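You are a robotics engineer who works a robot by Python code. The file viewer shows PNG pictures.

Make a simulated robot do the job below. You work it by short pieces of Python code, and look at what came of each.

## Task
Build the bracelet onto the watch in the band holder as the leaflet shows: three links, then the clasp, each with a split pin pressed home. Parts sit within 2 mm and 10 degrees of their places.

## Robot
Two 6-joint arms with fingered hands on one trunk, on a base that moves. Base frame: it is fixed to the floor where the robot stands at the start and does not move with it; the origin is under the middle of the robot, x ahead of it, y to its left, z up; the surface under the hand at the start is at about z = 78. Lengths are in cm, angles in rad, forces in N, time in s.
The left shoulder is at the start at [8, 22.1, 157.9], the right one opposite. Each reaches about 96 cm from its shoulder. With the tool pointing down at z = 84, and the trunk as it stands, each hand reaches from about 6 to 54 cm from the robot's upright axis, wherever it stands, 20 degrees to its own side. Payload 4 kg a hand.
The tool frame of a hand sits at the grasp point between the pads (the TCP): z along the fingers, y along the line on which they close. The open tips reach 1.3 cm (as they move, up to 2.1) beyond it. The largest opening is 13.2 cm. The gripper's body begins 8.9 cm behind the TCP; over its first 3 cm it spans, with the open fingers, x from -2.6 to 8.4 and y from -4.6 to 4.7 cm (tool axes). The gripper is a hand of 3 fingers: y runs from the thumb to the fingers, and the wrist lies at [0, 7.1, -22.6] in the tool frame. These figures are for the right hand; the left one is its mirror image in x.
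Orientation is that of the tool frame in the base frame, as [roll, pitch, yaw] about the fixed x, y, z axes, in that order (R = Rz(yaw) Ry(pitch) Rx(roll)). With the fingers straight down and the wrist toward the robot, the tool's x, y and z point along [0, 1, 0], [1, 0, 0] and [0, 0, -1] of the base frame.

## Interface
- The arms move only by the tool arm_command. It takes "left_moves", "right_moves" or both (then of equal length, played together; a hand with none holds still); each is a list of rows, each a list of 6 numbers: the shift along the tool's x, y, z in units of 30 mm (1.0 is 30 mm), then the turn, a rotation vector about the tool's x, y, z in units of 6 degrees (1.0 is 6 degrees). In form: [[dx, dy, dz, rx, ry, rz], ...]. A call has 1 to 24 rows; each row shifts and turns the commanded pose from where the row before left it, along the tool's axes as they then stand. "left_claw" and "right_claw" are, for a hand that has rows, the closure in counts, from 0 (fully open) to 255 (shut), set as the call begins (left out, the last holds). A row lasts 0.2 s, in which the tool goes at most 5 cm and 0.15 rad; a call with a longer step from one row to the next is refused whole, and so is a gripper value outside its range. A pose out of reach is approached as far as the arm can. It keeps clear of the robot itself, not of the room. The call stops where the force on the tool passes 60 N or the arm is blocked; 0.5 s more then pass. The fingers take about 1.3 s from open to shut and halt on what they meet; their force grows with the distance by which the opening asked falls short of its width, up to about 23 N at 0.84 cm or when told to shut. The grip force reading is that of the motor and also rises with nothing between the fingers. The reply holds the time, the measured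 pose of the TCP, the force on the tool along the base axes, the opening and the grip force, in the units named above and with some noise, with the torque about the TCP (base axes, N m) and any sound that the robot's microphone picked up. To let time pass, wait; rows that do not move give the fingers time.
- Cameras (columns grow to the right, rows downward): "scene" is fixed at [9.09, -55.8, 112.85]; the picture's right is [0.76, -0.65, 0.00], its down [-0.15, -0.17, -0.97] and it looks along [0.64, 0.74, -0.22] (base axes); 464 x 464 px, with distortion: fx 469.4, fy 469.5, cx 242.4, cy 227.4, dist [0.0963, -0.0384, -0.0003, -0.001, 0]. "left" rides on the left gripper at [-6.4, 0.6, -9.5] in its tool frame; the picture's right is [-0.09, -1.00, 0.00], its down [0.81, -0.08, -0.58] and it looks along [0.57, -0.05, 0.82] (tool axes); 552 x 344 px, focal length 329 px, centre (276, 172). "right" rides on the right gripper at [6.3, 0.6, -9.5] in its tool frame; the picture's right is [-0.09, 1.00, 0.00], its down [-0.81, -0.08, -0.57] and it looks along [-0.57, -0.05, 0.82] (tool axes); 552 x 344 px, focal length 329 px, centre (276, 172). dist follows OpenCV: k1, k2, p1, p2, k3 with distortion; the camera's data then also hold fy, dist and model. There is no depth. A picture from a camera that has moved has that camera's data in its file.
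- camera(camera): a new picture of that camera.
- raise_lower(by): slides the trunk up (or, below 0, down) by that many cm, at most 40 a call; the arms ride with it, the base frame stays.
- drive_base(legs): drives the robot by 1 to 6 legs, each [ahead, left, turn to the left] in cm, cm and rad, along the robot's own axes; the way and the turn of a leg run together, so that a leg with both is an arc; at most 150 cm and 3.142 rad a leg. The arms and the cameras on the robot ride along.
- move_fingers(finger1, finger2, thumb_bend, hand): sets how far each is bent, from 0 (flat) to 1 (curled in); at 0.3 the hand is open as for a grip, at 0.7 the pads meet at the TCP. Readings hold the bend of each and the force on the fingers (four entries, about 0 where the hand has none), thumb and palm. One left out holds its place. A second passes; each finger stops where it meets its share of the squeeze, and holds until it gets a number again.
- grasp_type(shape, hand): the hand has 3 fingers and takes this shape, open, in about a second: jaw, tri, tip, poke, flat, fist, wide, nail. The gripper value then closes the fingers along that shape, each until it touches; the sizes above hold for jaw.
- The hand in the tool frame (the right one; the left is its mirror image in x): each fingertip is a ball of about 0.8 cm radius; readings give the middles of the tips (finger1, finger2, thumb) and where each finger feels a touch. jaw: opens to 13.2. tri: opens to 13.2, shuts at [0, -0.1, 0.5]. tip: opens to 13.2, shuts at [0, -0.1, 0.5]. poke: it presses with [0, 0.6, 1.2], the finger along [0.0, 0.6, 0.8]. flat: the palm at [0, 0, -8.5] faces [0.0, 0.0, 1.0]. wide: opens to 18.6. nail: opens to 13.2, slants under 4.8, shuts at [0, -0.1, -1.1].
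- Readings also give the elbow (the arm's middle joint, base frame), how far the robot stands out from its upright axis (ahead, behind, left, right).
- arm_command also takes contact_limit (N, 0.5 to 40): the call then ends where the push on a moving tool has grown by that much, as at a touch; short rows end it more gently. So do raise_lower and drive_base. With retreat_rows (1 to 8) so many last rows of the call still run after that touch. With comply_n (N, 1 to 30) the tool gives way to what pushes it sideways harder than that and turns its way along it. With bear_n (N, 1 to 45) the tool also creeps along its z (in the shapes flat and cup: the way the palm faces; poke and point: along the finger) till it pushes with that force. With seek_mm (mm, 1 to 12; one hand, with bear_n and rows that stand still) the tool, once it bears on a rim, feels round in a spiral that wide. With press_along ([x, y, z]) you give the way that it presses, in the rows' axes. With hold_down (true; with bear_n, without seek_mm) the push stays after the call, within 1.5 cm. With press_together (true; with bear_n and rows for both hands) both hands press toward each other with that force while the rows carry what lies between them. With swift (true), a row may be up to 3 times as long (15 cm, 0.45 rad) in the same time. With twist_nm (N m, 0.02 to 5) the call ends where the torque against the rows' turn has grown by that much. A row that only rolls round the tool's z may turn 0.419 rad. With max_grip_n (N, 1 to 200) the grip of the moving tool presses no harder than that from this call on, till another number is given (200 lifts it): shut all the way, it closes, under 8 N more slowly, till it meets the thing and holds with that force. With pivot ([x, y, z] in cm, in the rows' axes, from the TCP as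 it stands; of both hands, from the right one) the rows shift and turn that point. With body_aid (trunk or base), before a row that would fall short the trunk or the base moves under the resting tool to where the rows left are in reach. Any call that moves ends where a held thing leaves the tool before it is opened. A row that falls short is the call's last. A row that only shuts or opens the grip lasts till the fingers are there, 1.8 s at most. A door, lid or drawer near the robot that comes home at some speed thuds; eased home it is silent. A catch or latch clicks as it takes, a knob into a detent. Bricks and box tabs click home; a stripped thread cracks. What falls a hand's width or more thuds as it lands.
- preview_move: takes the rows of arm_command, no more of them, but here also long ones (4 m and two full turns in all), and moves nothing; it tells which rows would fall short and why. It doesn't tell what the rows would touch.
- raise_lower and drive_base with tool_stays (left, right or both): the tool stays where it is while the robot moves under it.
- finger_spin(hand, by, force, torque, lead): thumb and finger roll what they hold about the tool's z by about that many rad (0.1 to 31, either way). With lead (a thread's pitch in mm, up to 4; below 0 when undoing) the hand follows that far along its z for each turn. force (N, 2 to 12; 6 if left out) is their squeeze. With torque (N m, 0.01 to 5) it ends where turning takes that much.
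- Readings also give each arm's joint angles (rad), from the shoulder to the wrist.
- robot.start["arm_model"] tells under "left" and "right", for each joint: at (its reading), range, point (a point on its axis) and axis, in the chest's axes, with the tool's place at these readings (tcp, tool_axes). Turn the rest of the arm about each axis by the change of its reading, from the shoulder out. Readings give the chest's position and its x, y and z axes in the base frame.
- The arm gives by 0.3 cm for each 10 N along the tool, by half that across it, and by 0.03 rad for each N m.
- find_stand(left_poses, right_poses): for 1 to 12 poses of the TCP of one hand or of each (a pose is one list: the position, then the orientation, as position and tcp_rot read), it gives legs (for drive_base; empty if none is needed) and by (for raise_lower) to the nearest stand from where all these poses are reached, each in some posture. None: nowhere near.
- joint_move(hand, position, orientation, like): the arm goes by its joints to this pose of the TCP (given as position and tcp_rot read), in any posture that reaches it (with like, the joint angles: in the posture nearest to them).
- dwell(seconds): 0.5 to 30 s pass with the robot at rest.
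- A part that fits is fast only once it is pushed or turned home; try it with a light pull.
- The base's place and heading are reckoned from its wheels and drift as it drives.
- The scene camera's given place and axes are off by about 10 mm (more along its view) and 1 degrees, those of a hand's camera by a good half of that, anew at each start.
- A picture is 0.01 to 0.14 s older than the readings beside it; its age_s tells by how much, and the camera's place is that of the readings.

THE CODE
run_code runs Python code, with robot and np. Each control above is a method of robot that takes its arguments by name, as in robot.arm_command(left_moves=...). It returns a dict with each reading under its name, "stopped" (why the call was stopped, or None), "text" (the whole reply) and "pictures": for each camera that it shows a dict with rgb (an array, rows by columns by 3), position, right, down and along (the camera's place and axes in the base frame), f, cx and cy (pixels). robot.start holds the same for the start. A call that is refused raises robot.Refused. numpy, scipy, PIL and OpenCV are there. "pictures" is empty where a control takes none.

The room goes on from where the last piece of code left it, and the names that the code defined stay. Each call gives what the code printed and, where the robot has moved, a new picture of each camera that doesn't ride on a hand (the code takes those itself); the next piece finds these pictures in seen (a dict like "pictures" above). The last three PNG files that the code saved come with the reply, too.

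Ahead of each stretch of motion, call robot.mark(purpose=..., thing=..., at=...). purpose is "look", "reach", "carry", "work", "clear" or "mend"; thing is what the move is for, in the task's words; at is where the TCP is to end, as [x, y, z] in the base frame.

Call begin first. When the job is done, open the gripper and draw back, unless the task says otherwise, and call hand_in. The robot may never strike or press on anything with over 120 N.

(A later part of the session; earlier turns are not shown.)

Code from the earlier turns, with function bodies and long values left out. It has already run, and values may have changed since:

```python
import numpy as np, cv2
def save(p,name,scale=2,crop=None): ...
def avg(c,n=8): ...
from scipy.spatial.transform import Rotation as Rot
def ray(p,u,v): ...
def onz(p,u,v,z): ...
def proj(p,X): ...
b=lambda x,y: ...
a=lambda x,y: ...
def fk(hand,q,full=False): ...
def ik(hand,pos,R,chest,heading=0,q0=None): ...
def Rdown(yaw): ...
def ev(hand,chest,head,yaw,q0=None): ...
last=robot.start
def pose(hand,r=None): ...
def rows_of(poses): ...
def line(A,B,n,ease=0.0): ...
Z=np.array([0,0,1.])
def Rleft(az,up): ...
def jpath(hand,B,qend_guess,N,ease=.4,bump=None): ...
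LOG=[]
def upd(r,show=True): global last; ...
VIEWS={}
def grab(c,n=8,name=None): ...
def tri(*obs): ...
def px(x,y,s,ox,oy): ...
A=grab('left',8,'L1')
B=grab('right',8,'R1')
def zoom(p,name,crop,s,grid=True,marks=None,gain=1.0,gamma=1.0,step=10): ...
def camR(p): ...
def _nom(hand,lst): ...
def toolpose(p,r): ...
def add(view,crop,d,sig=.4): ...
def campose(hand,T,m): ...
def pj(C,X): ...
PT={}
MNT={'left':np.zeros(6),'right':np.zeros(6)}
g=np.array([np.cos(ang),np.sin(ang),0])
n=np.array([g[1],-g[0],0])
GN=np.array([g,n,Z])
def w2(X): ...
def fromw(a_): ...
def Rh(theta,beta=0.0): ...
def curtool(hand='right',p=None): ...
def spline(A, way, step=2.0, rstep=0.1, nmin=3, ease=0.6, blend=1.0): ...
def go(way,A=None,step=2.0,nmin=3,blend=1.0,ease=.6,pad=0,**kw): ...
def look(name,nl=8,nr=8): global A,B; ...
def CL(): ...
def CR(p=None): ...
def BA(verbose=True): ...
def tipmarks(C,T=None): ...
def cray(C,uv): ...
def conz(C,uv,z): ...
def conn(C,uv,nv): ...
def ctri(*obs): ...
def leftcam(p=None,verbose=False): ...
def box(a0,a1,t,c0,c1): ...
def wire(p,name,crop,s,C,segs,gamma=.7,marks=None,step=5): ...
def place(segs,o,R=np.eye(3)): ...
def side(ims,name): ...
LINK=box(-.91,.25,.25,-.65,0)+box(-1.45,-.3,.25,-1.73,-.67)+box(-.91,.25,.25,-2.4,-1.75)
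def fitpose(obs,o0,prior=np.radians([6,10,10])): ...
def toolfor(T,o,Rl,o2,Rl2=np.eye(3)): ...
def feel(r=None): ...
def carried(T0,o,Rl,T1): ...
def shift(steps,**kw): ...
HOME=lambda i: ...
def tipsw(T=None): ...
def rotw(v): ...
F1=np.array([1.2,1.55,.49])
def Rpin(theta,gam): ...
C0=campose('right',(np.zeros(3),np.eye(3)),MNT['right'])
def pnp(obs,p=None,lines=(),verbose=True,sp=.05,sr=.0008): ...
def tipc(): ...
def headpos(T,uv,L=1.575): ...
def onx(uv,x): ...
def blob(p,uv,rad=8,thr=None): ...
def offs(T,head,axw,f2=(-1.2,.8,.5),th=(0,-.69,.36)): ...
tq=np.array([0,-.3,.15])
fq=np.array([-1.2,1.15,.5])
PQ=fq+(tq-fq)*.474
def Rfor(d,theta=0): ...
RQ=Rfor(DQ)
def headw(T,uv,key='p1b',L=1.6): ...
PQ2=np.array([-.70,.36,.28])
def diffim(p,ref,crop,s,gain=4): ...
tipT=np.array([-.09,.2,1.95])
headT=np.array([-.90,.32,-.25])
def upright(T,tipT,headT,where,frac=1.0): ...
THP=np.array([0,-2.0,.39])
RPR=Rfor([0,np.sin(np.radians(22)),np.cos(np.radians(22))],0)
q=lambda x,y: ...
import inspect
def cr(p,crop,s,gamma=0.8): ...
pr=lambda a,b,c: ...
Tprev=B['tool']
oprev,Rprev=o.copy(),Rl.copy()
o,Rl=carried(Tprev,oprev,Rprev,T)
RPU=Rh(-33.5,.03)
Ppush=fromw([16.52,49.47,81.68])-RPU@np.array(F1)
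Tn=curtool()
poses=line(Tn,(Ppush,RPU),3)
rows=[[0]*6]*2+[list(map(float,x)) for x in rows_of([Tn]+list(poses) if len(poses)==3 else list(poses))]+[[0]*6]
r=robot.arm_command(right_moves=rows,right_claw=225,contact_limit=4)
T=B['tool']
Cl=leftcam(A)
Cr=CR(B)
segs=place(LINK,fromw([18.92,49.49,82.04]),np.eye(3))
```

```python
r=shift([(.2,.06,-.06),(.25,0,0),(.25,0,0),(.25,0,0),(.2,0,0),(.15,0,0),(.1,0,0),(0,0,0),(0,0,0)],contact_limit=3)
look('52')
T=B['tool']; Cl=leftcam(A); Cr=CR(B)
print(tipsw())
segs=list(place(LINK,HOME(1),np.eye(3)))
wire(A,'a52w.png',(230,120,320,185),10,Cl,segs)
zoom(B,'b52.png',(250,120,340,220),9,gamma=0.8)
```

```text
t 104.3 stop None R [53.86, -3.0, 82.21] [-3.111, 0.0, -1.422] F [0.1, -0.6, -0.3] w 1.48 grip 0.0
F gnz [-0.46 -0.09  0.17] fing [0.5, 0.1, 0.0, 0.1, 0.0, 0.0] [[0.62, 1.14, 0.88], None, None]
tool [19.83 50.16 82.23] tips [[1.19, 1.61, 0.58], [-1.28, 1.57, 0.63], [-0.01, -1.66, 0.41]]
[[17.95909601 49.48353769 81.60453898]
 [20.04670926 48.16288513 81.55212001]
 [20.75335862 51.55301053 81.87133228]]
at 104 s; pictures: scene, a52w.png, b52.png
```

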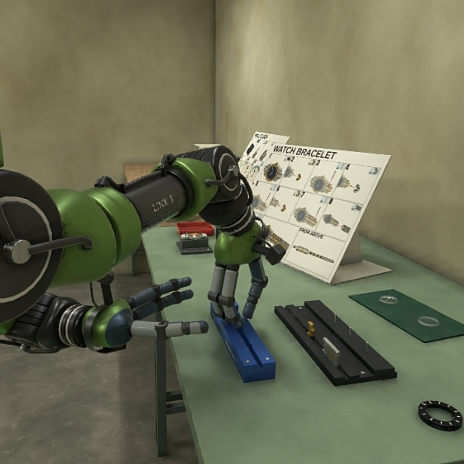

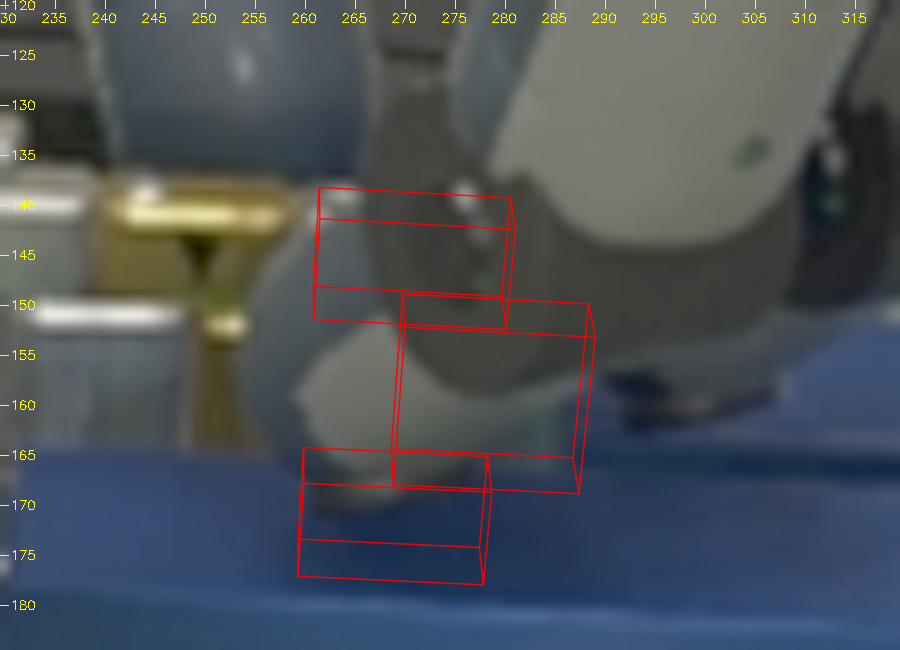

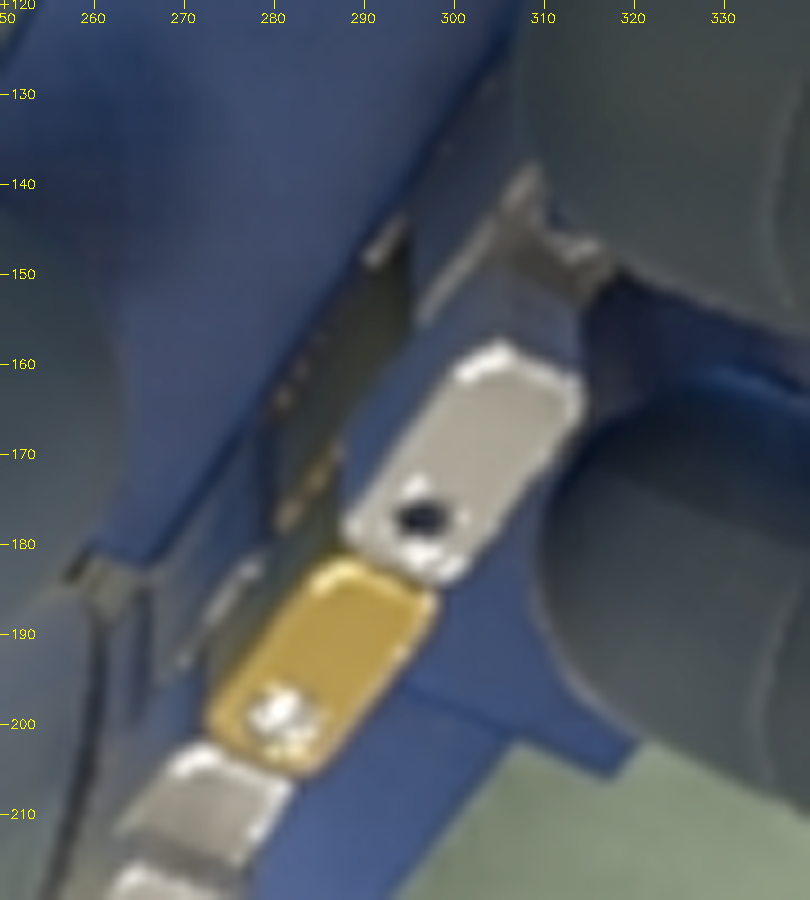

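```python
a_=conz(Cr,(281.3,199.3),82.04); b_=conz(Cr,(296.4,177.0),82.04); print(w2(a_),w2(b_),np.linalg.norm(a_-b_))
print(np.round(Rot.from_matrix(RQ).as_euler('xyz'),3), np.round(Rot.from_matrix(RPR).as_euler('xyz'),3))
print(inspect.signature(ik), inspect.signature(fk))
print(last['right_joint angles'])
print(PQ,tq,fq,PQ2,tipT,headT,THP)
print(np.round(GN@RQ,3))
```

```text
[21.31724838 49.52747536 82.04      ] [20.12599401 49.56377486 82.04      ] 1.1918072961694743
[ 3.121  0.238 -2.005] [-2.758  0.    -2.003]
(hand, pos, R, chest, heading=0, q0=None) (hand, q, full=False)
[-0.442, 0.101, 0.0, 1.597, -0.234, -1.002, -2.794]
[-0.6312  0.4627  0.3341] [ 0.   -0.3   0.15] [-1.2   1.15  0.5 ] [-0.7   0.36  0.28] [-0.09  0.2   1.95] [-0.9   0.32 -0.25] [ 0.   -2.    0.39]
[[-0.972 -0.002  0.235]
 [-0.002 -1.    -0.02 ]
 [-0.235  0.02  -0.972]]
at 104 s; pictures: none, as the robot has not moved
```

```python
def pinpt(hk,bk,z):
    h,b=PT[hk],PT[bk]; return b+(h-b)*(z-b[2])/(h[2]-b[2])
Tn=curtool()
hov=pinpt('p2','p2b',80.8)+1.9*Z-RQ@np.array(PQ)
print(w2(hov))
robot.mark(purpose='clear',thing='silver link',at=[float(x) for x in Tn[0]+2.2*Z-0.3*g])
way=[(Tn[0]-0.3*g+0.5*Z,Tn[1]),(Tn[0]-0.4*g+2.3*Z,Tn[1]),(hov+0.9*Z-1.5*n,RQ),(hov,RQ)]
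poses=spline(Tn,way,step=1.8,blend=0.6)
rows=[list(map(float,x)) for x in rows_of(poses)]
print(len(rows)); print(np.round([w2(p[0]) for p in poses],2))
pv=robot.preview_move(right_moves=rows); print(pv['text'][:400])
```

```text
[18.01763416 66.40156157 82.86678103]
11
[[19.83 50.16 82.23]
 [19.51 50.16 83.1 ]
 [19.41 50.38 84.42]
 [19.24 52.1  84.43]
 [19.05 54.09 84.33]
 [18.85 56.23 84.22]
 [18.64 58.42 84.1 ]
 [18.43 60.56 83.99]
 [18.24 62.55 83.89]
 [18.08 64.29 83.8 ]
 [18.02 65.59 83.35]
 [18.02 66.4  82.87]]
every row is in reach
right fingertips at the last pose, as now bent (base frame): [[65.9, -11.7, 81.9], [66.9, -9.5, 82.5], [69.4, -12.0, 82.4]]
at 104 s; pictures: scene
```

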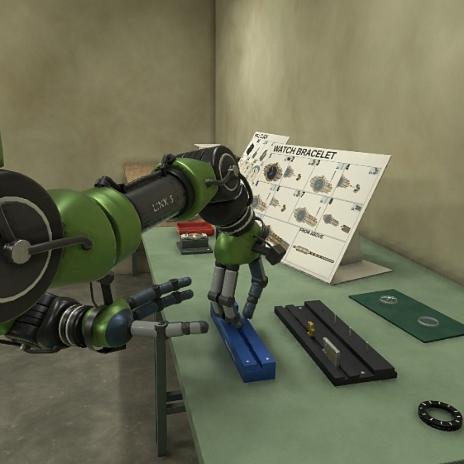

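```python
robot.mark(purpose='reach',thing='split pin (second)',at=[float(x) for x in hov-1.9*Z])
r=robot.arm_command(right_moves=rows); upd(r)
r=robot.move_fingers(hand='right',finger1=.57,finger2=.66,thumb_bend=.748); upd(r)
look('53')
T=B['tool']; Cr=CR(B)
for k in ['p2','p2b','p1b','p3','p3b','lbL','lfL']:
    print(k, np.round(pj(Cr,PT[k]),1))
print(tipsw())
zoom(B,'b53.png',(180,0,440,300),3.4,gamma=0.7)
```

```text
t 107.0 stop None R [67.95, -11.28, 82.73] [3.12, 0.238, -1.999] F [-0.4, 0.6, 0.0] w 1.47 grip 0.0
t 108.3 stop None R [67.96, -11.28, 82.74] [3.12, 0.238, -1.999] F [-0.2, 0.5, -0.5] w 2.08 grip 0.0
tool [18.15 66.4  82.76] tips [[1.18, 3.05, 0.44], [-1.13, 1.51, 0.57], [0.0, -0.19, 0.09]]
p2 [296.9 146.3]
p2b [291.4 119.7]
p1b [294.6 191.7]
p3 [293.4  17. ]
p3b [280.9  -8.3]
lbL [273.4 236. ]
lfL [320.1 232.6]
[[17.08671257 63.34680266 82.12042592]
 [19.37403845 64.87805171 82.50515527]
 [18.1757641  66.59112604 82.66890799]]
at 108 s; pictures: scene, b53.png
```

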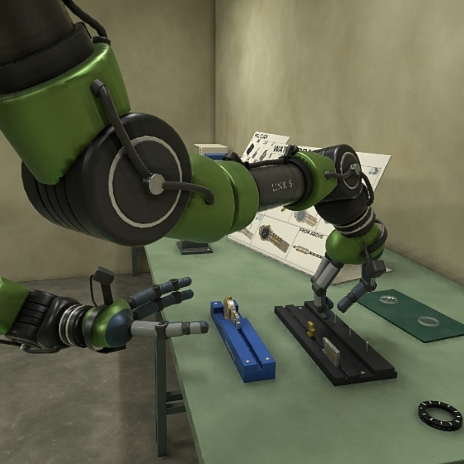

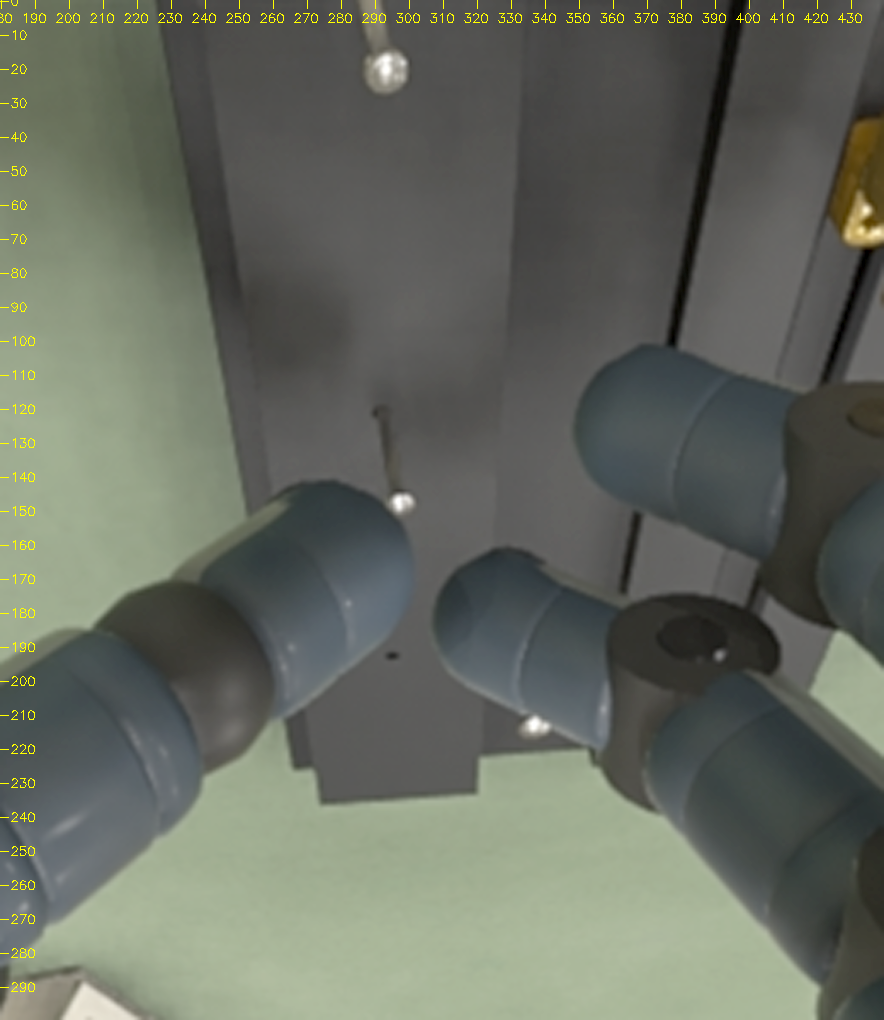

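```python
zoom(B,'z1.png',(280,110,315,160),18,gamma=0.6,step=5)
zoom(B,'z2.png',(265,180,330,245),13,gamma=0.6,step=5)
print(blob(B,(298,147.5),6), blob(B,(293.5,20.5),10))
```

```text
(array([297.716945  , 147.42054872]), array([7.25 , 5.875])) (array([293.58068548,  20.15564516]), array([11.625, 11.25 ]))
at 108 s; pictures: z1.png, z2.png
```

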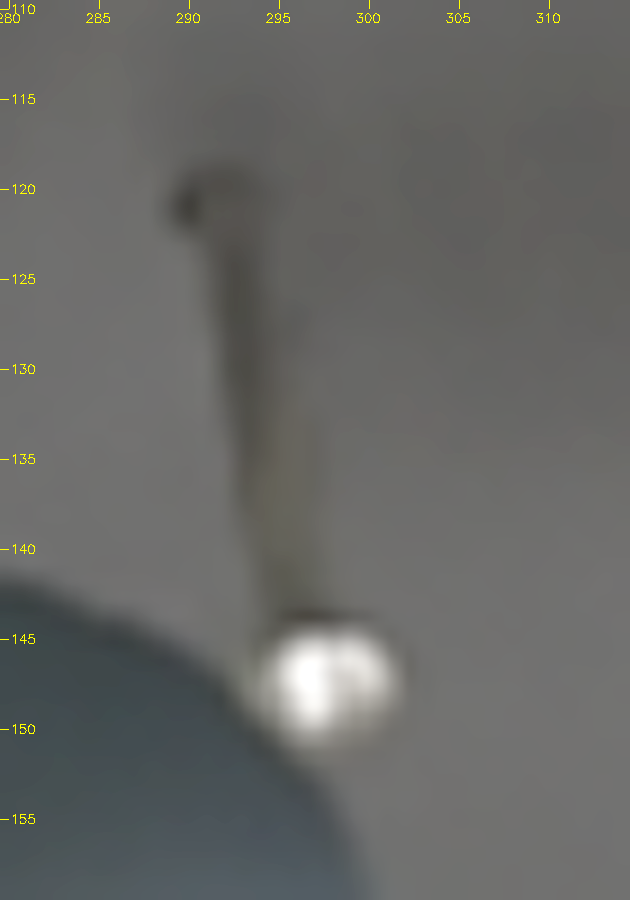

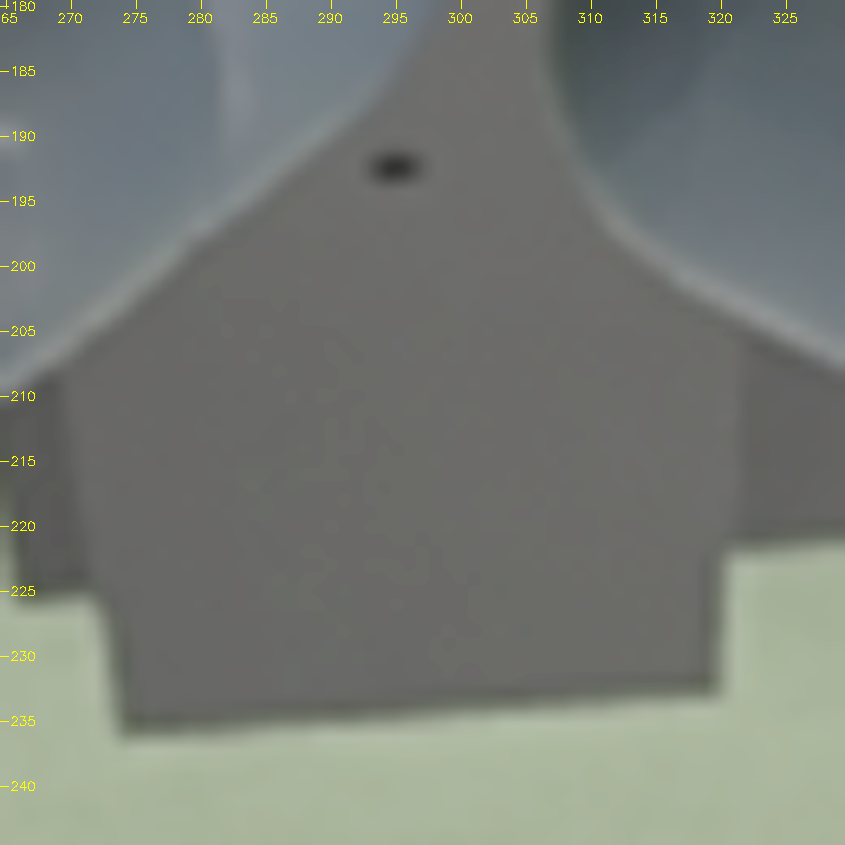

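```python
pnp([('p2b',(291.7,120.8)),('p1b',(295.0,192.4)),('lbL',(273.6,236.4)),('lfL',(320.2,233.2)),('p3',(293.5,20.3)),('p2',(297.8,147.5))])
T=B['tool']; Cr=CR(B)
print(w2(T[0]))
h=headw(T,(297.8,147.5),'p2b'); print(h)
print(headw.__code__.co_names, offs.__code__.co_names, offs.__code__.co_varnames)
print('ray',w2(conz(Cr,(297.8,147.5),81.2)), 'p3',w2(conz(Cr,(293.5,20.3),81.2)))
```

```text
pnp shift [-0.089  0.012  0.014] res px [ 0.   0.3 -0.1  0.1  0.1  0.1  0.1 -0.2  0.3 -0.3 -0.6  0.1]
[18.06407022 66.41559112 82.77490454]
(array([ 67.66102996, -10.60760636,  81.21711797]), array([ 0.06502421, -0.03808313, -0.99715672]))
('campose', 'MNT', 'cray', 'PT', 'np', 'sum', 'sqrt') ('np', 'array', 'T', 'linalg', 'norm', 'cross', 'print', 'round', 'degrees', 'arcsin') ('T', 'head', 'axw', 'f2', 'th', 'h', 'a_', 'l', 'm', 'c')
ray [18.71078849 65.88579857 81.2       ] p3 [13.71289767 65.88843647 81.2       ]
at 108 s; pictures: none, as the robot has not moved
```

```python
PT['p2']=conz(Cr,(297.8,147.5),81.2)
tgt=pinpt('p2','p2b',80.80)-RQ@np.array(PQ)
d=w2(tgt)-w2(T[0]); print(d)
Ct=campose((tgt,RQ),MNT) if False else None
r=shift([(d[0],d[1],-.3),(0,0,-.45),(0,0,-.4),(0,0,-.3),(0,0,-.2),(0,0,d[2]+1.65),(0,0,0),(0,0,0)],contact_limit=2)
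look('54')
T=B['tool']; Cr=CR(B)
for k in ['p2','p2b','p1b','p3','lbL','lfL']:
    print(k, np.round(pj(Cr,PT[k]),1))
print(tipsw())
zoom(B,'b54.png',(250,130,350,270),7,gamma=0.7)
print(blob(B,pj(Cr,PT['p3']),12))
```

```text
[-0.05159424 -0.03131898 -1.8081235 ]
t 110.0 stop None R [67.78, -11.55, 81.06] [3.12, 0.238, -1.999] F [-0.2, -0.8, -0.4] w 2.18 grip 0.0
F gnz [-0.06 -0.23  0.43] fing [0.1, 0.1, 0.0, 0.0, 0.0, 0.0] None
tool [17.98 66.42 80.99] tips [[1.16, 3.09, 0.64], [-1.13, 1.51, 0.57], [0.0, -0.19, 0.09]]
p2 [302.2 184. ]
p2b [295.3 152.4]
p1b [297.8 221.4]
p3 [299.8  56.1]
lbL [274.9 262.8]
lfL [324.1 259.4]
[[16.98107087 63.31701529 80.15726539]
 [19.20167708 64.8919655  80.73505421]
 [18.00339813 66.60499412 80.89925068]]
(array([300.38664686,  58.38166652]), array([12.25 ,  9.875]))
at 110 s; pictures: scene, b54.png
```

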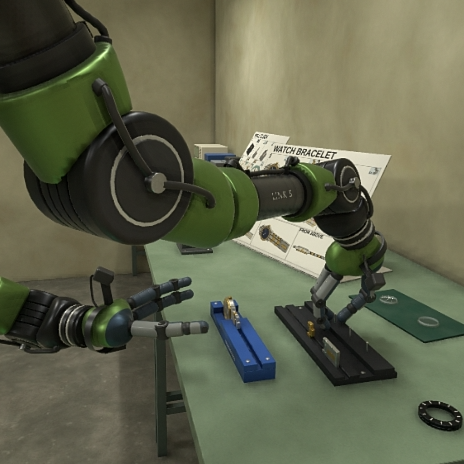

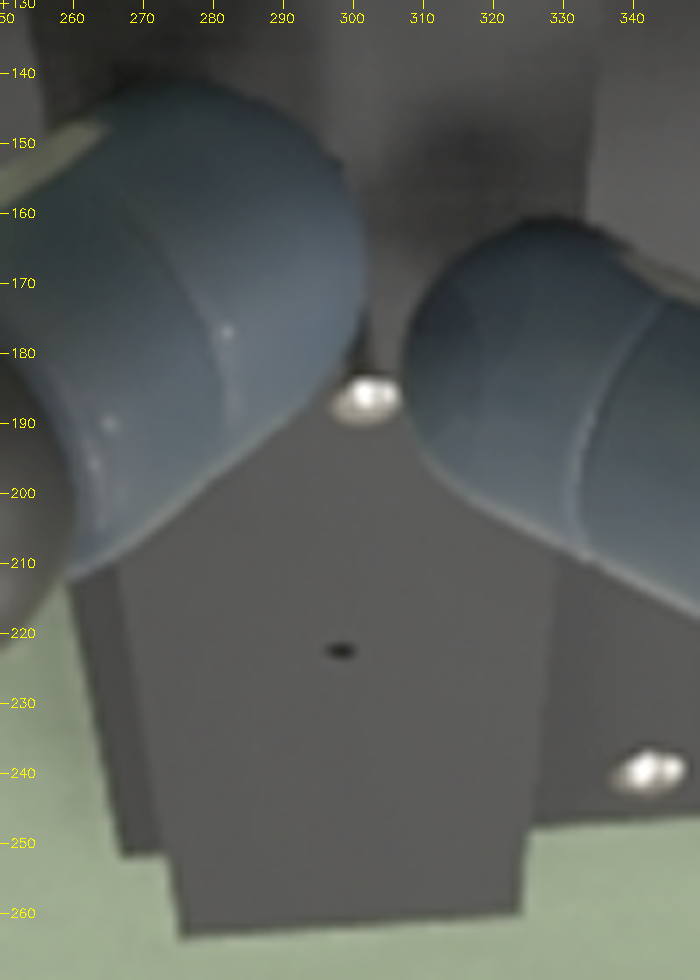

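```python
pnp([('p1b',(298.2,222.5)),('lbL',(275.3,263.7)),('lfL',(324.2,260.3)),('p3',(300.3,58.6))])
T=B['tool']; Cr=CR(B)
print(w2(T[0]))
hd,ax=headw(T,(301.8,186.6),'p2b'); print(w2(hd),GN@ax)
offs(T,hd,ax)
offs(T,hd,ax,f2=(-1.2,1.15,.5),th=(0,-.3,.15))
offs(T,hd,ax,f2=(-1.2,1.0,.5),th=(0,-.22,.12))
print('head tool',T[1].T@(hd-T[0]))
```

```text
pnp shift [-0.046  0.009 -0.037] res px [-0.1 -0.  -0.1 -0.   0.1 -0.   0.  -0. ]
[17.93428787 66.42637384 80.95383777]
[18.74305611 65.91478095 81.21784532] [-0.03819465  0.05755718 -0.99761132]
head [-0.85  0.51 -0.05] lateral 0.177 along line -0.335 below head 0.56 tilt to line 9.3
head [-0.85  0.51 -0.05] lateral -0.069 along line -0.078 below head 0.436 tilt to line 3.1
head [-0.85  0.51 -0.05] lateral -0.035 along line -0.116 below head 0.425 tilt to line 1.9
head tool [-0.84961813  0.51064097 -0.05411251]
at 110 s; pictures: none, as the robot has not moved
```

```python
for X in [(-.727,.47,-.07),(-.85,.51,-.05),(-.9,.32,-.25),(-.80,.50,-.10)]:
    print(X,pj(C0,np.array(X)))
print([ (k, ) for k in VIEWS.keys()][-40:])
print(type(LOG), len(LOG))
print(LOG[-1] if isinstance(LOG,list) else list(LOG.keys())[-5:])
```

```text
(-0.727, 0.47, -0.07) [300.5624016  184.25231044]
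(-0.85, 0.51, -0.05) [301.77511161 186.539438  ]
(-0.9, 0.32, -0.25) [296.87111605 191.44521241]
(-0.8, 0.5, -0.1) [301.53436909 186.31690219]
[('L35',), ('R35',), ('L36',), ('R36',), ('L37',), ('R37',), ('L38',), ('R38',), ('L39',), ('R39',), ('L40',), ('R40',), ('L41',), ('R41',), ('L42',), ('R42',), ('L43',), ('R43',), ('L44',), ('R44',), ('L45',), ('R45',), ('L46',), ('R46',), ('L47',), ('R47',), ('L48',), ('R48',), ('L49',), ('R49',), ('L50',), ('R50',), ('L51',), ('R51',), ('L52',), ('R52',), ('L53',), ('R53',), ('L54',), ('R54',)]
<class 'list'> 62
{'stopped': None, 'text': "clock: 110.0\nleft_position: [46.73, 0.29, 84.21]\nleft_tcp_rot: [0.011, 1.433, -0.438]\nleft_ft_force: [-0.2, 0.1, 0.3]\nleft_mean force: [-0.1, -0.22, -0.21]\nleft_wrist_torque: [0.0, -0.02, 0.01]\nleft_width: 13.22\nleft_grip_force: 0.2\nleft_shape: jaw\nleft_bend: [0.3, 0.3, 0.3]\nleft_finger forces: [0.1, 0.0, 0.1, 0.0, 0.0, 0.1]\nleft_fingertips: [[-1.16, 7.42, 0.5], [1.17, 7.43, 0.48], [0.01, -7.52, 0.38]]\nleft_joint angles: [-0.258, -0.208, 0.0, 1.185, 2.08, -1.096, -0.848]\nleft_elbow: [4.18, 23.2, 103.45]\nright_position: [67.78, -11.55, 81.06]\nright_tcp_rot: [3.12, 0.238, -1.999]\nright_ft_force: [-0.2, -0.8, -0.4]\nright_mean force: [-0.23, 0.04, 0.43]\nright_wrist_torque: [-0.02, 0.03, -0.01]\nright_width: 2.18\nright_grip_force: 0.0\nright_shape: fingers\nright_bend: [0.56, 0.66, 0.74]\nright_finger forces: [0.1, 0.1, 0.0, 0.0, 0.0, 0.0]\nright_fingertips: [[1.16, 3.09, 0.64], [-1.13, 1.51, 0.57], [0.0, -0.19, 0.09]]\nright_joint angles: [-0.162, 0.396, 0.0, 1.148, -0.26, -0.871, -2.367]\nright_elbow: [26.05, -19.08, 107.8]\nright joints allow a turn about the tool's z of: [1.571, -0.349]\ntrunk travel left (down, up): [-66.3, 17.7]\nrobot x, y, heading: [0.22, -0.27, -0.002]\nstands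 out: [72.8, 29.0, 30.9, 30.3]\nchest position: [0.26, -0.01, 141.04]\nchest axes: [[1.0, 0.0, -0.002], [0.0, 1.0, -0.0001], [0.002, 0.0001, 1.0]]", 'clock': 110.0, 'left_position': [46.73, 0.29, 84.21], 'left_tcp_rot': [0.011, 1.433, -0.438], 'left_ft_force': [-0.2, 0.1, 0.3], 'left_mean force': [-0.1, -0.22, -0.21], 'left_wrist_torque': [0.0, -0.02, 0.01], 'left_width': 13.22, 'left_grip_force': 0.2, 'left_shape': 'jaw', 'left_bend': [0.3, 0.3, 0.3], 'left_finger forces': [0.1, 0.0, 0.1, 0.0, 0.0, 0.1], 'left_fingertips': [[-1.16, 7.42, 0.5], [1.17, 7.43, 0.48], [0.01, -7.52, 0.38]], 'left_joint angles': [-0.258, -0.208, 0.0, 1.185, 2.08, -1.096, -0.848], 'left_elbow': [4.18, 23.2, 103.45], 'right_position': [67.78, -11.55, 81.06], 'right_tcp_rot': [3.12, 0.238, -1.999], 'right_ft_force': [-0.2, -0.8, -0.4], 'right_mean force': [-0.23, 0.04, 0.43], 'right_wrist_torque': [-0.02, 0.03, -0.01], 'right_width': 2.18, 'right_grip_force': 0.0, 'right_shape': 'fingers', 'right_bend': [0.56, 0.66, 0.74], 'right_finger forces': [0.1, 0.1, 0.0, 0.0, 0.0, 0.0], 'right_fingertips': [[1.16, 3.09, 0.64], [-1.13, 1.51, 0.57], [0.0, -0.19, 0.09]], 'right_joint angles': [-0.162, 0.396, 0.0, 1.148, -0.26, -0.871, -2.367], 'right_elbow': [26.05, -19.08, 107.8], "right joints allow a turn about the tool's z of": [1.571, -0.349], 'trunk travel left (down, up)': [-66.3, 17.7], 'robot x, y, heading': [0.22, -0.27, -0.002], 'stands out': [72.8, 29.0, 30.9, 30.3], 'chest position': [0.26, -0.01, 141.04], 'chest axes': [[1.0, 0.0, -0.002], [0.0, 1.0, -0.0001], [0.002, 0.0001, 1.0]]}
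at 110 s; pictures: none, as the robot has not moved
```

```python
ims=[]
for k in range(28,40):
    p=VIEWS.get('R%d'%k)
    if p is None: continue
    rd=p.get('read')
    if rd is not None:
        print(k, np.round(w2(p['tool'][0]),2), rd['right_bend'], rd['right_finger forces'], rd['right_fingertips'][1:], rd['right_tcp_rot'])
    im=cr(p,(275,160,325,210),6,0.7).copy()
    import cv2
    cv2.putText(im,str(k),(5,20),0,0.7,(255,255,0),2)
    cv2.circle(im,(int((301.8-275+.5)*6),int((186.6-160+.5)*6)),2,(255,0,0),-1)
    ims.append(im)
while len(ims)%4: ims.append(np.zeros_like(ims[0]))
from PIL import Image
Image.fromarray(np.vstack([np.hstack(ims[i:i+4]) for i in range(0,len(ims),4)])).save('cmp.png')
```

```text
28 [22.99 66.42 80.89] [0.56, 0.69, 0.73] [0.0, 0.2, 0.0, 0.0, 2.3, 0.0] [[-1.1, 1.03, 0.47], [0.02, -0.32, 0.26]] [3.122, 0.237, -2.009]
29 [23.06 66.44 80.95] [0.56, 0.69, 0.7] [0.0, 1.5, 0.0, 0.0, 3.7, 0.1] [[-1.16, 0.98, 0.48], [0.03, -0.1, 0.22]] [3.122, 0.237, -2.009]
30 [23.06 66.29 81.36] [0.56, 0.7, 0.76] [0.0, 1.2, 0.0, 0.0, 1.1, 0.0] [[-1.23, 0.86, 0.53], [0.01, -0.14, 0.05]] [3.121, 0.235, -2.01]
31 [23.07 66.29 81.38] [0.56, 0.7, 0.76] [0.0, 1.3, 0.0, 0.0, 1.0, 0.0] [[-1.23, 0.86, 0.53], [0.01, -0.14, 0.05]] [3.121, 0.237, -2.01]
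32 [20.28 49.98 85.05] [0.56, 0.7, 0.76] [0.0, 1.0, 0.0, 0.0, 1.1, 0.0] [[-1.23, 0.86, 0.53], [0.01, -0.14, 0.05]] [3.122, 0.237, -2.009]
33 [20.42 49.84 84.01] [0.56, 0.7, 0.76] [0.0, 1.0, 0.1, 0.0, 1.1, 0.1] [[-1.23, 0.86, 0.53], [0.01, -0.14, 0.05]] [3.085, 0.349, -2.02]
34 [20.42 49.86 84.  ] [0.56, 0.7, 0.76] [0.0, 1.1, 0.0, 0.0, 0.9, 0.0] [[-1.23, 0.86, 0.53], [0.01, -0.14, 0.05]] [3.086, 0.35, -2.021]
35 [20.42 49.86 84.  ] [0.56, 0.7, 0.76] [0.0, 1.1, 0.0, 0.0, 0.9, 0.0] [[-1.23, 0.86, 0.53], [0.01, -0.14, 0.05]] [3.086, 0.35, -2.021]
36 [20.39 49.88 83.95] [0.56, 0.7, 0.76] [0.0, 1.0, 0.0, 0.0, 1.0, 0.0] [[-1.23, 0.86, 0.53], [0.01, -0.14, 0.05]] [3.086, 0.35, -2.021]
37 [20.7  49.89 83.47] [0.56, 0.7, 0.76] [0.0, 1.1, 0.0, 0.0, 1.0, 0.0] [[-1.23, 0.86, 0.53], [0.01, -0.14, 0.05]] [3.086, 0.35, -2.021]
38 [20.52 49.77 83.23] [0.56, 0.7, 0.76] [0.1, 1.1, 0.1, 0.0, 1.1, 0.0] [[-1.23, 0.86, 0.53], [0.01, -0.14, 0.05]] [3.086, 0.35, -2.021]
39 [20.54 49.78 83.22] [0.56, 0.66, 0.68] [0.0, 0.0, 0.1, 0.1, 0.0, 0.1] [[-1.11, 1.37, 0.49], [-0.09, -1.45, 0.44]] [3.086, 0.35, -2.021]
at 110 s; pictures: cmp.png
```

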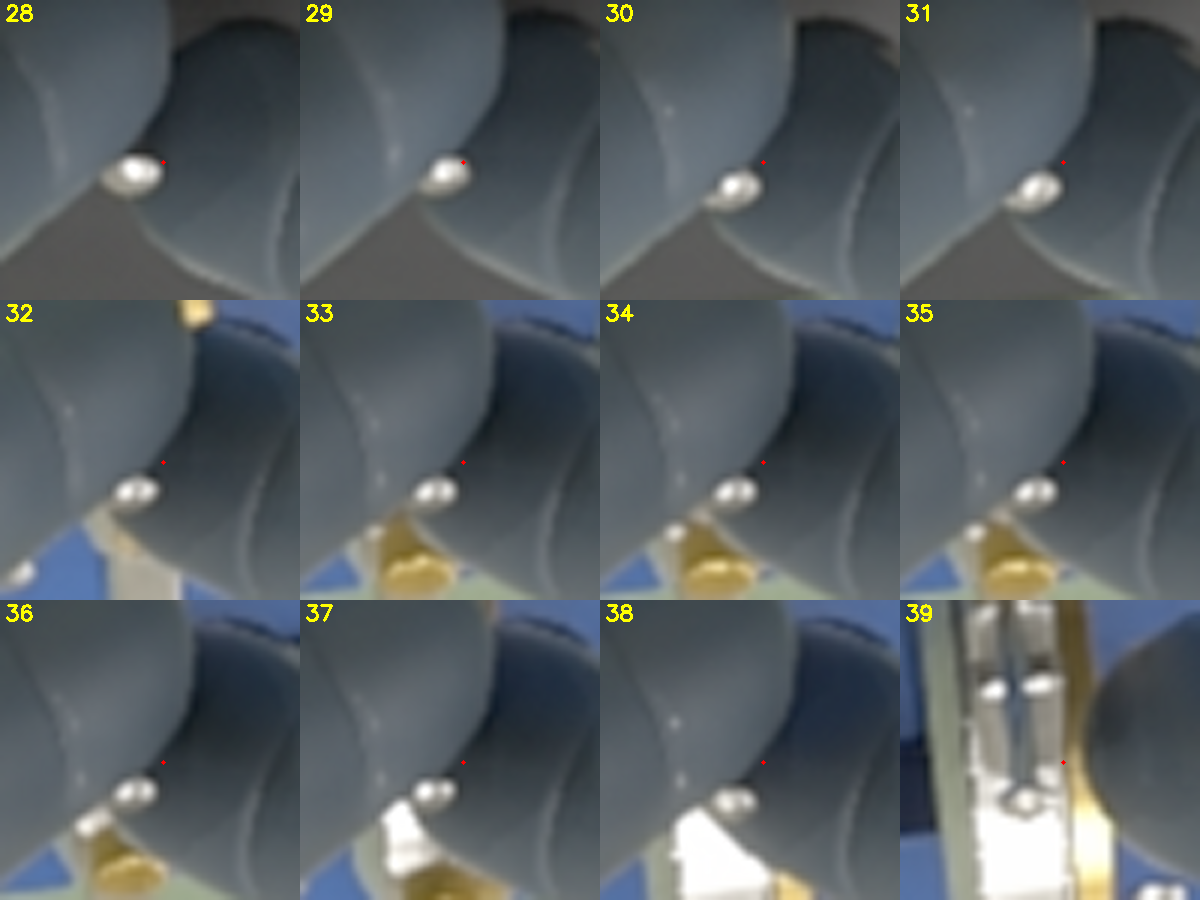

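```python
r=robot.move_fingers(hand='right',finger2=.690); upd(r); feel(r)
look('55',nl=1)
zoom(B,'b55.png',(275,160,325,210),14,gamma=0.7,step=5)
```

```text
t 110.9 stop None R [67.76, -11.54, 81.05] [3.12, 0.238, -1.999] F [-0.8, -0.2, 0.3] w 2.18 grip 0.3
F gnz [0.01 0.21 0.  ] fing [0.0, 0.4, 0.0, 0.1, 0.3, 0.1] None
tool [17.98 66.4  80.98] tips [[1.16, 3.09, 0.64], [-1.18, 0.98, 0.63], [0.0, -0.19, 0.09]]
at 111 s; pictures: scene, b55.png
```

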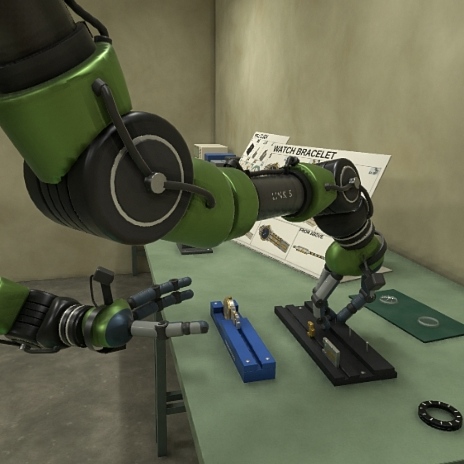

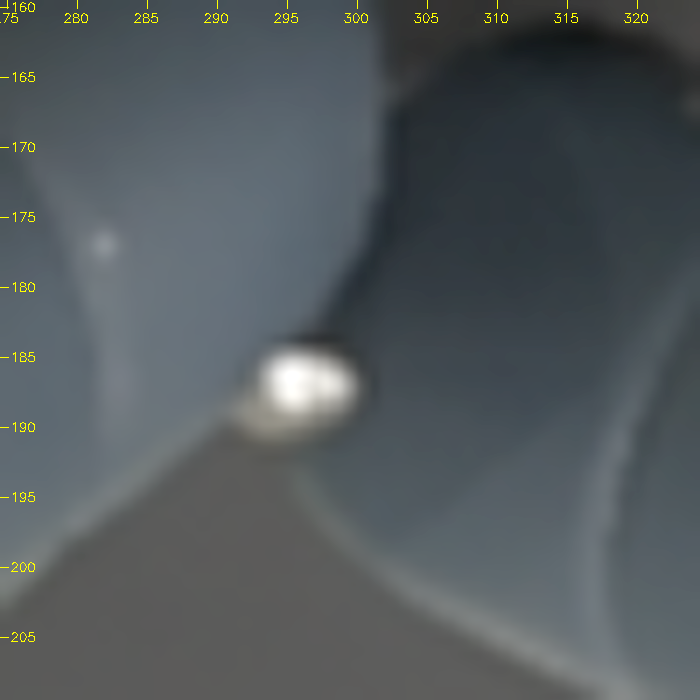

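```python
Tq=T  # pose unchanged
hd,ax=headw(Tq,(295.6,187.5),'p2b'); print(w2(hd),GN@ax)
offs(Tq,hd,ax,f2=(-1.18,.98,.55),th=(0,-.19,.09))
print('head tool',Tq[1].T@(hd-Tq[0]), 'axis',Tq[1].T@ax)
for k in ['R27','R28','R29','R30']:
    p=VIEWS[k]; print(k,w2(p['tool'][0]))
T28=VIEWS['R28']['tool']; hd8,ax8=headw(T28,(296.6,188.7),'p1b'); offs(T28,hd8,ax8,f2=(-1.15,1.0,.5),th=(0.02,-.32,.26)); print(T28[1].T@ax8)
T29=VIEWS['R29']['tool']; hd8,ax8=headw(T29,(298.6,188.7),'p1b'); offs(T29,hd8,ax8,f2=(-1.16,.98,.5),th=(0.02,-.15,.22)); print(T29[1].T@ax8)
# held state
ah=np.array(tipT)-np.array(headT); ah/=np.linalg.norm(ah)
offs((np.zeros(3),np.eye(3)),np.array(headT),ah,f2=(-1.2,.86,.53),th=(0.0,-.14,.05)); print(ah)
```

```text
[18.77249444 66.1391773  81.2136145 ] [-0.05659361 -0.08269054 -0.99496705]
head [-0.88  0.29 -0.05] lateral -0.173 along line -0.023 below head 0.446 tilt to line -5.7
head tool [-0.87662725  0.28598581 -0.04788355] axis [0.29021557 0.06285848 0.95489462]
R27 [23.01894113 66.39080223 80.81210713]
R28 [22.99251838 66.42427088 80.88980192]
R29 [23.0577467  66.44199474 80.94825224]
R30 [23.06368417 66.28866173 81.36249751]
head [-0.88  0.32 -0.11] lateral -0.102 along line -0.045 below head 0.568 tilt to line 3.5
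[0.33065133 0.03841049 0.94297101]
head [-0.98  0.39 -0.  ] lateral -0.16 along line -0.093 below head 0.496 tilt to line 9.1
[0.43866637 0.00217721 0.89864736]
head [-0.9   0.32 -0.25] lateral -0.114 along line 0.011 below head 0.607 tilt to line 0.5
[ 0.34505595 -0.0511194   0.93718899]
at 111 s; pictures: none, as the robot has not moved
```

```python
r=robot.move_fingers(hand='right',finger2=.702); upd(r); feel(r)
look('56',nl=1)
zoom(B,'b56.png',(275,160,325,210),14,gamma=0.7,step=5)
```

```text
t 112.3 stop None R [67.75, -11.53, 81.05] [3.12, 0.238, -1.999] F [-1.2, 1.3, 0.8] w 2.06 grip 2.3
F gnz [ 0.09 -0.42  0.26] fing [0.1, 2.3, 0.0, 0.0, 1.4, 0.0] [None, [-0.76, 0.37, 0.4], [-0.76, 0.1, 0.12]]
tool [17.99 66.38 80.98] tips [[1.16, 3.09, 0.64], [-1.22, 0.81, 0.53], [-0.01, -0.32, 0.22]]
at 112 s; pictures: scene, b56.png
```

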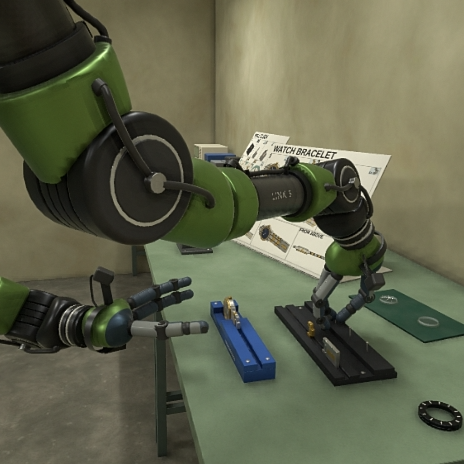

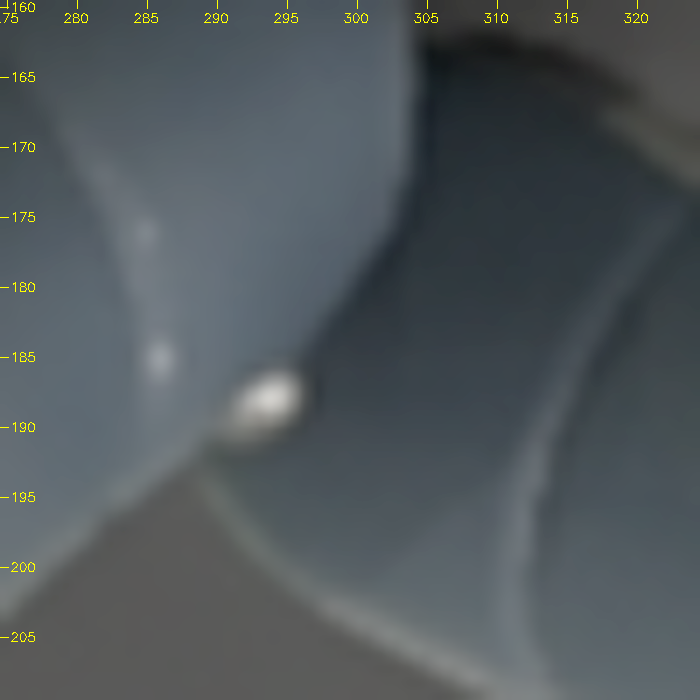

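```python
robot.mark(purpose='carry',thing='split pin (second)',at=[float(x) for x in fromw([19.3,49.8,83.3])])
r=shift([(-.03,-.1,.05),(-.02,-.06,.15),(0,0,.2),(0,0,0),(0,0,0)])
look('57',nl=1)
zoom(B,'b57.png',(265,130,335,210),10,gamma=0.7,step=5)
```

```text
t 113.4 stop None R [67.48, -11.3, 81.34] [3.12, 0.238, -1.999] F [0.0, 1.0, 0.5] w 2.03 grip 1.6
F gnz [-0.13  0.3  -0.17] fing [0.1, 1.3, 0.1, 0.0, 1.5, 0.0] [None, [-0.78, 0.06, 0.39], [-0.66, -0.09, 0.38]]
tool [18.04 66.08 81.28] tips [[1.16, 3.09, 0.64], [-1.21, 0.69, 0.54], [0.01, -0.21, 0.26]]
at 113 s; pictures: scene, b57.png
```

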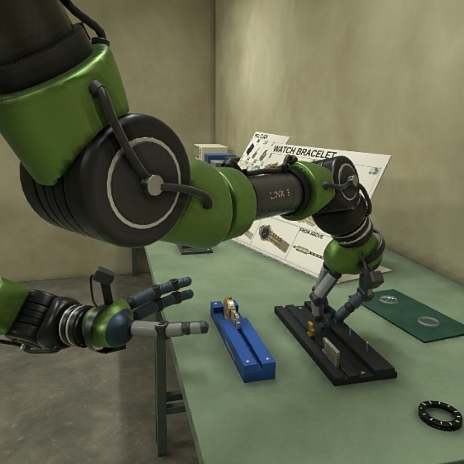

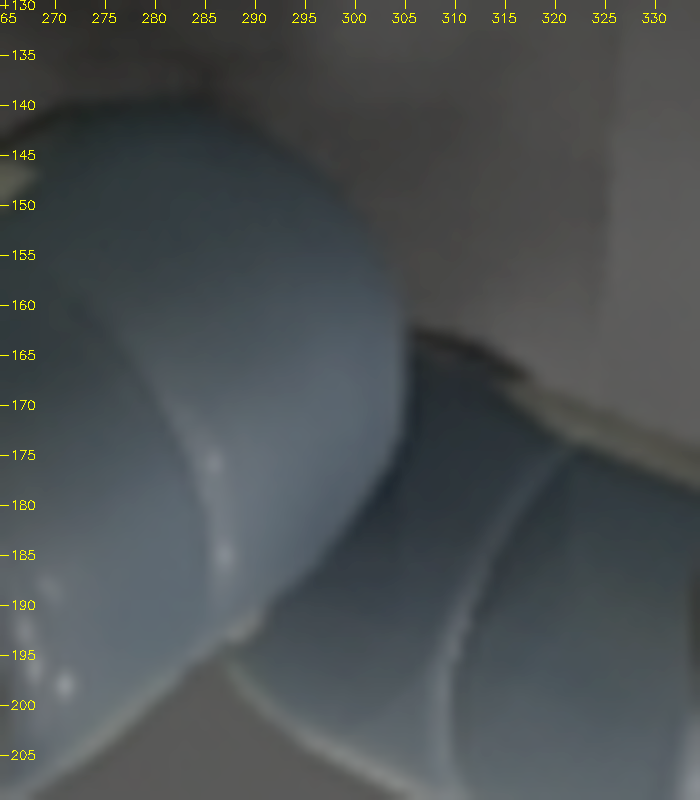

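```python
robot.mark(purpose='mend',thing='split pin (second)',at=[float(x) for x in tgt])
r=robot.move_fingers(hand='right',finger2=.66); upd(r); feel(r)
look('58',nl=1)
T=B['tool']; Cr=CR(B)
for k in ['p2','p2b','p1b','p3','lbL','lfL']:
    print(k, np.round(pj(Cr,PT[k]),1))
print(blob(B,pj(Cr,PT['p3']),12))
zoom(B,'b58.png',(250,130,350,270),7,gamma=0.7)
```

```text
t 114.3 stop None R [67.49, -11.3, 81.35] [3.12, 0.238, -1.999] F [-0.1, -0.2, 0.6] w 2.13 grip 0.0
F gnz [ 0.34  0.13 -0.03] fing [0.1, 0.0, 0.0, 0.0, 0.0, 0.0] None
tool [18.04 66.09 81.29] tips [[1.16, 3.09, 0.64], [-1.17, 1.47, 0.48], [0.06, -0.33, 0.09]]
p2 [292.4 177.4]
p2b [286.3 146.7]
p1b [290.8 216.4]
p3 [285.7  48.9]
lbL [269.3 258.3]
lfL [318.  254.9]
(array([288.65918088,  52.50855156]), array([11.  ,  9.75]))
at 114 s; pictures: scene, b58.png
```

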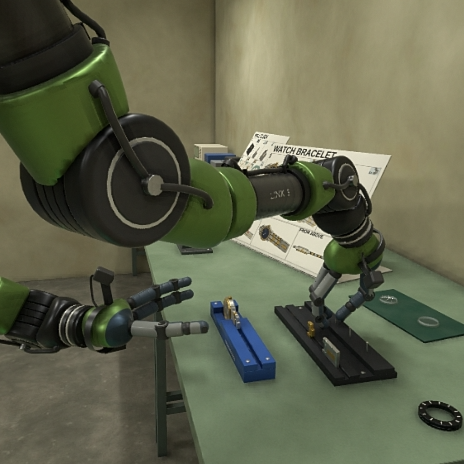

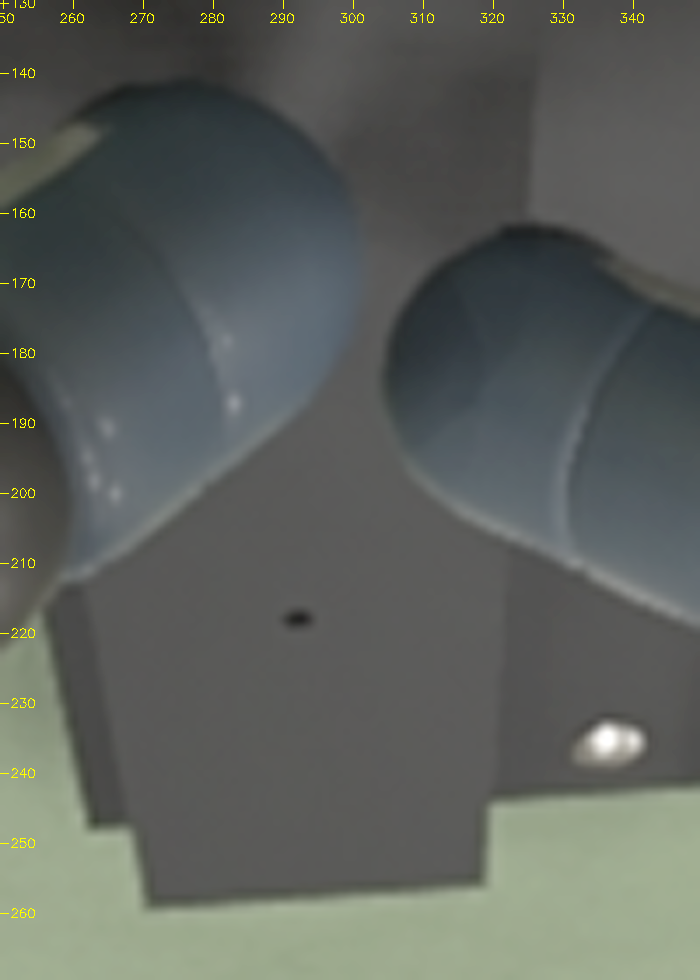

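```python
pnp([('p1b',(292.1,218.0)),('lbL',(270.5,259.5)),('lfL',(319.0,256.2)),('p3',(288.7,52.5))])
T=B['tool']; print(w2(T[0]))
r=shift([(0.03,.22,0),(0.03,.2,-.1),(0,0,-.1),(0,0,0),(0,0,0)],contact_limit=2)
look('59',nl=1)
T=B['tool']; Cr=CR(B)
for k in ['p2','p2b','p1b','p3','lbL','lfL']:
    print(k, np.round(pj(Cr,PT[k]),1))
print(blob(B,pj(Cr,PT['p3']),12))
zoom(B,'b59.png',(250,130,350,270),7,gamma=0.7)
```

```text
pnp shift [-0.073  0.065 -0.052] res px [ 0.1 -0.1 -0.1  0.1  0.1 -0.  -0.1 -0.1]
[17.96487359 66.15388145 81.23639974]
t 115.5 stop None R [68.02, -11.55, 81.26] [3.12, 0.238, -1.999] F [-0.5, -0.1, 0.6] w 2.14 grip 0.1
F gnz [-0.53 -0.06 -0.11] fing [0.0, 0.0, 0.1, 0.0, 0.0, 0.1] None
tool [17.98 66.6  81.22] tips [[1.16, 3.09, 0.64], [-1.21, 1.5, 0.45], [0.06, -0.33, 0.09]]
p2 [306.6 178.7]
p2b [299.4 147.9]
p1b [301.  217.4]
p3 [306.4  50.5]
lbL [277.7 259.2]
lfL [326.5 255.8]
(array([306.46064595,  52.16947343]), array([12.375, 10.25 ]))
at 116 s; pictures: scene, b59.png
```

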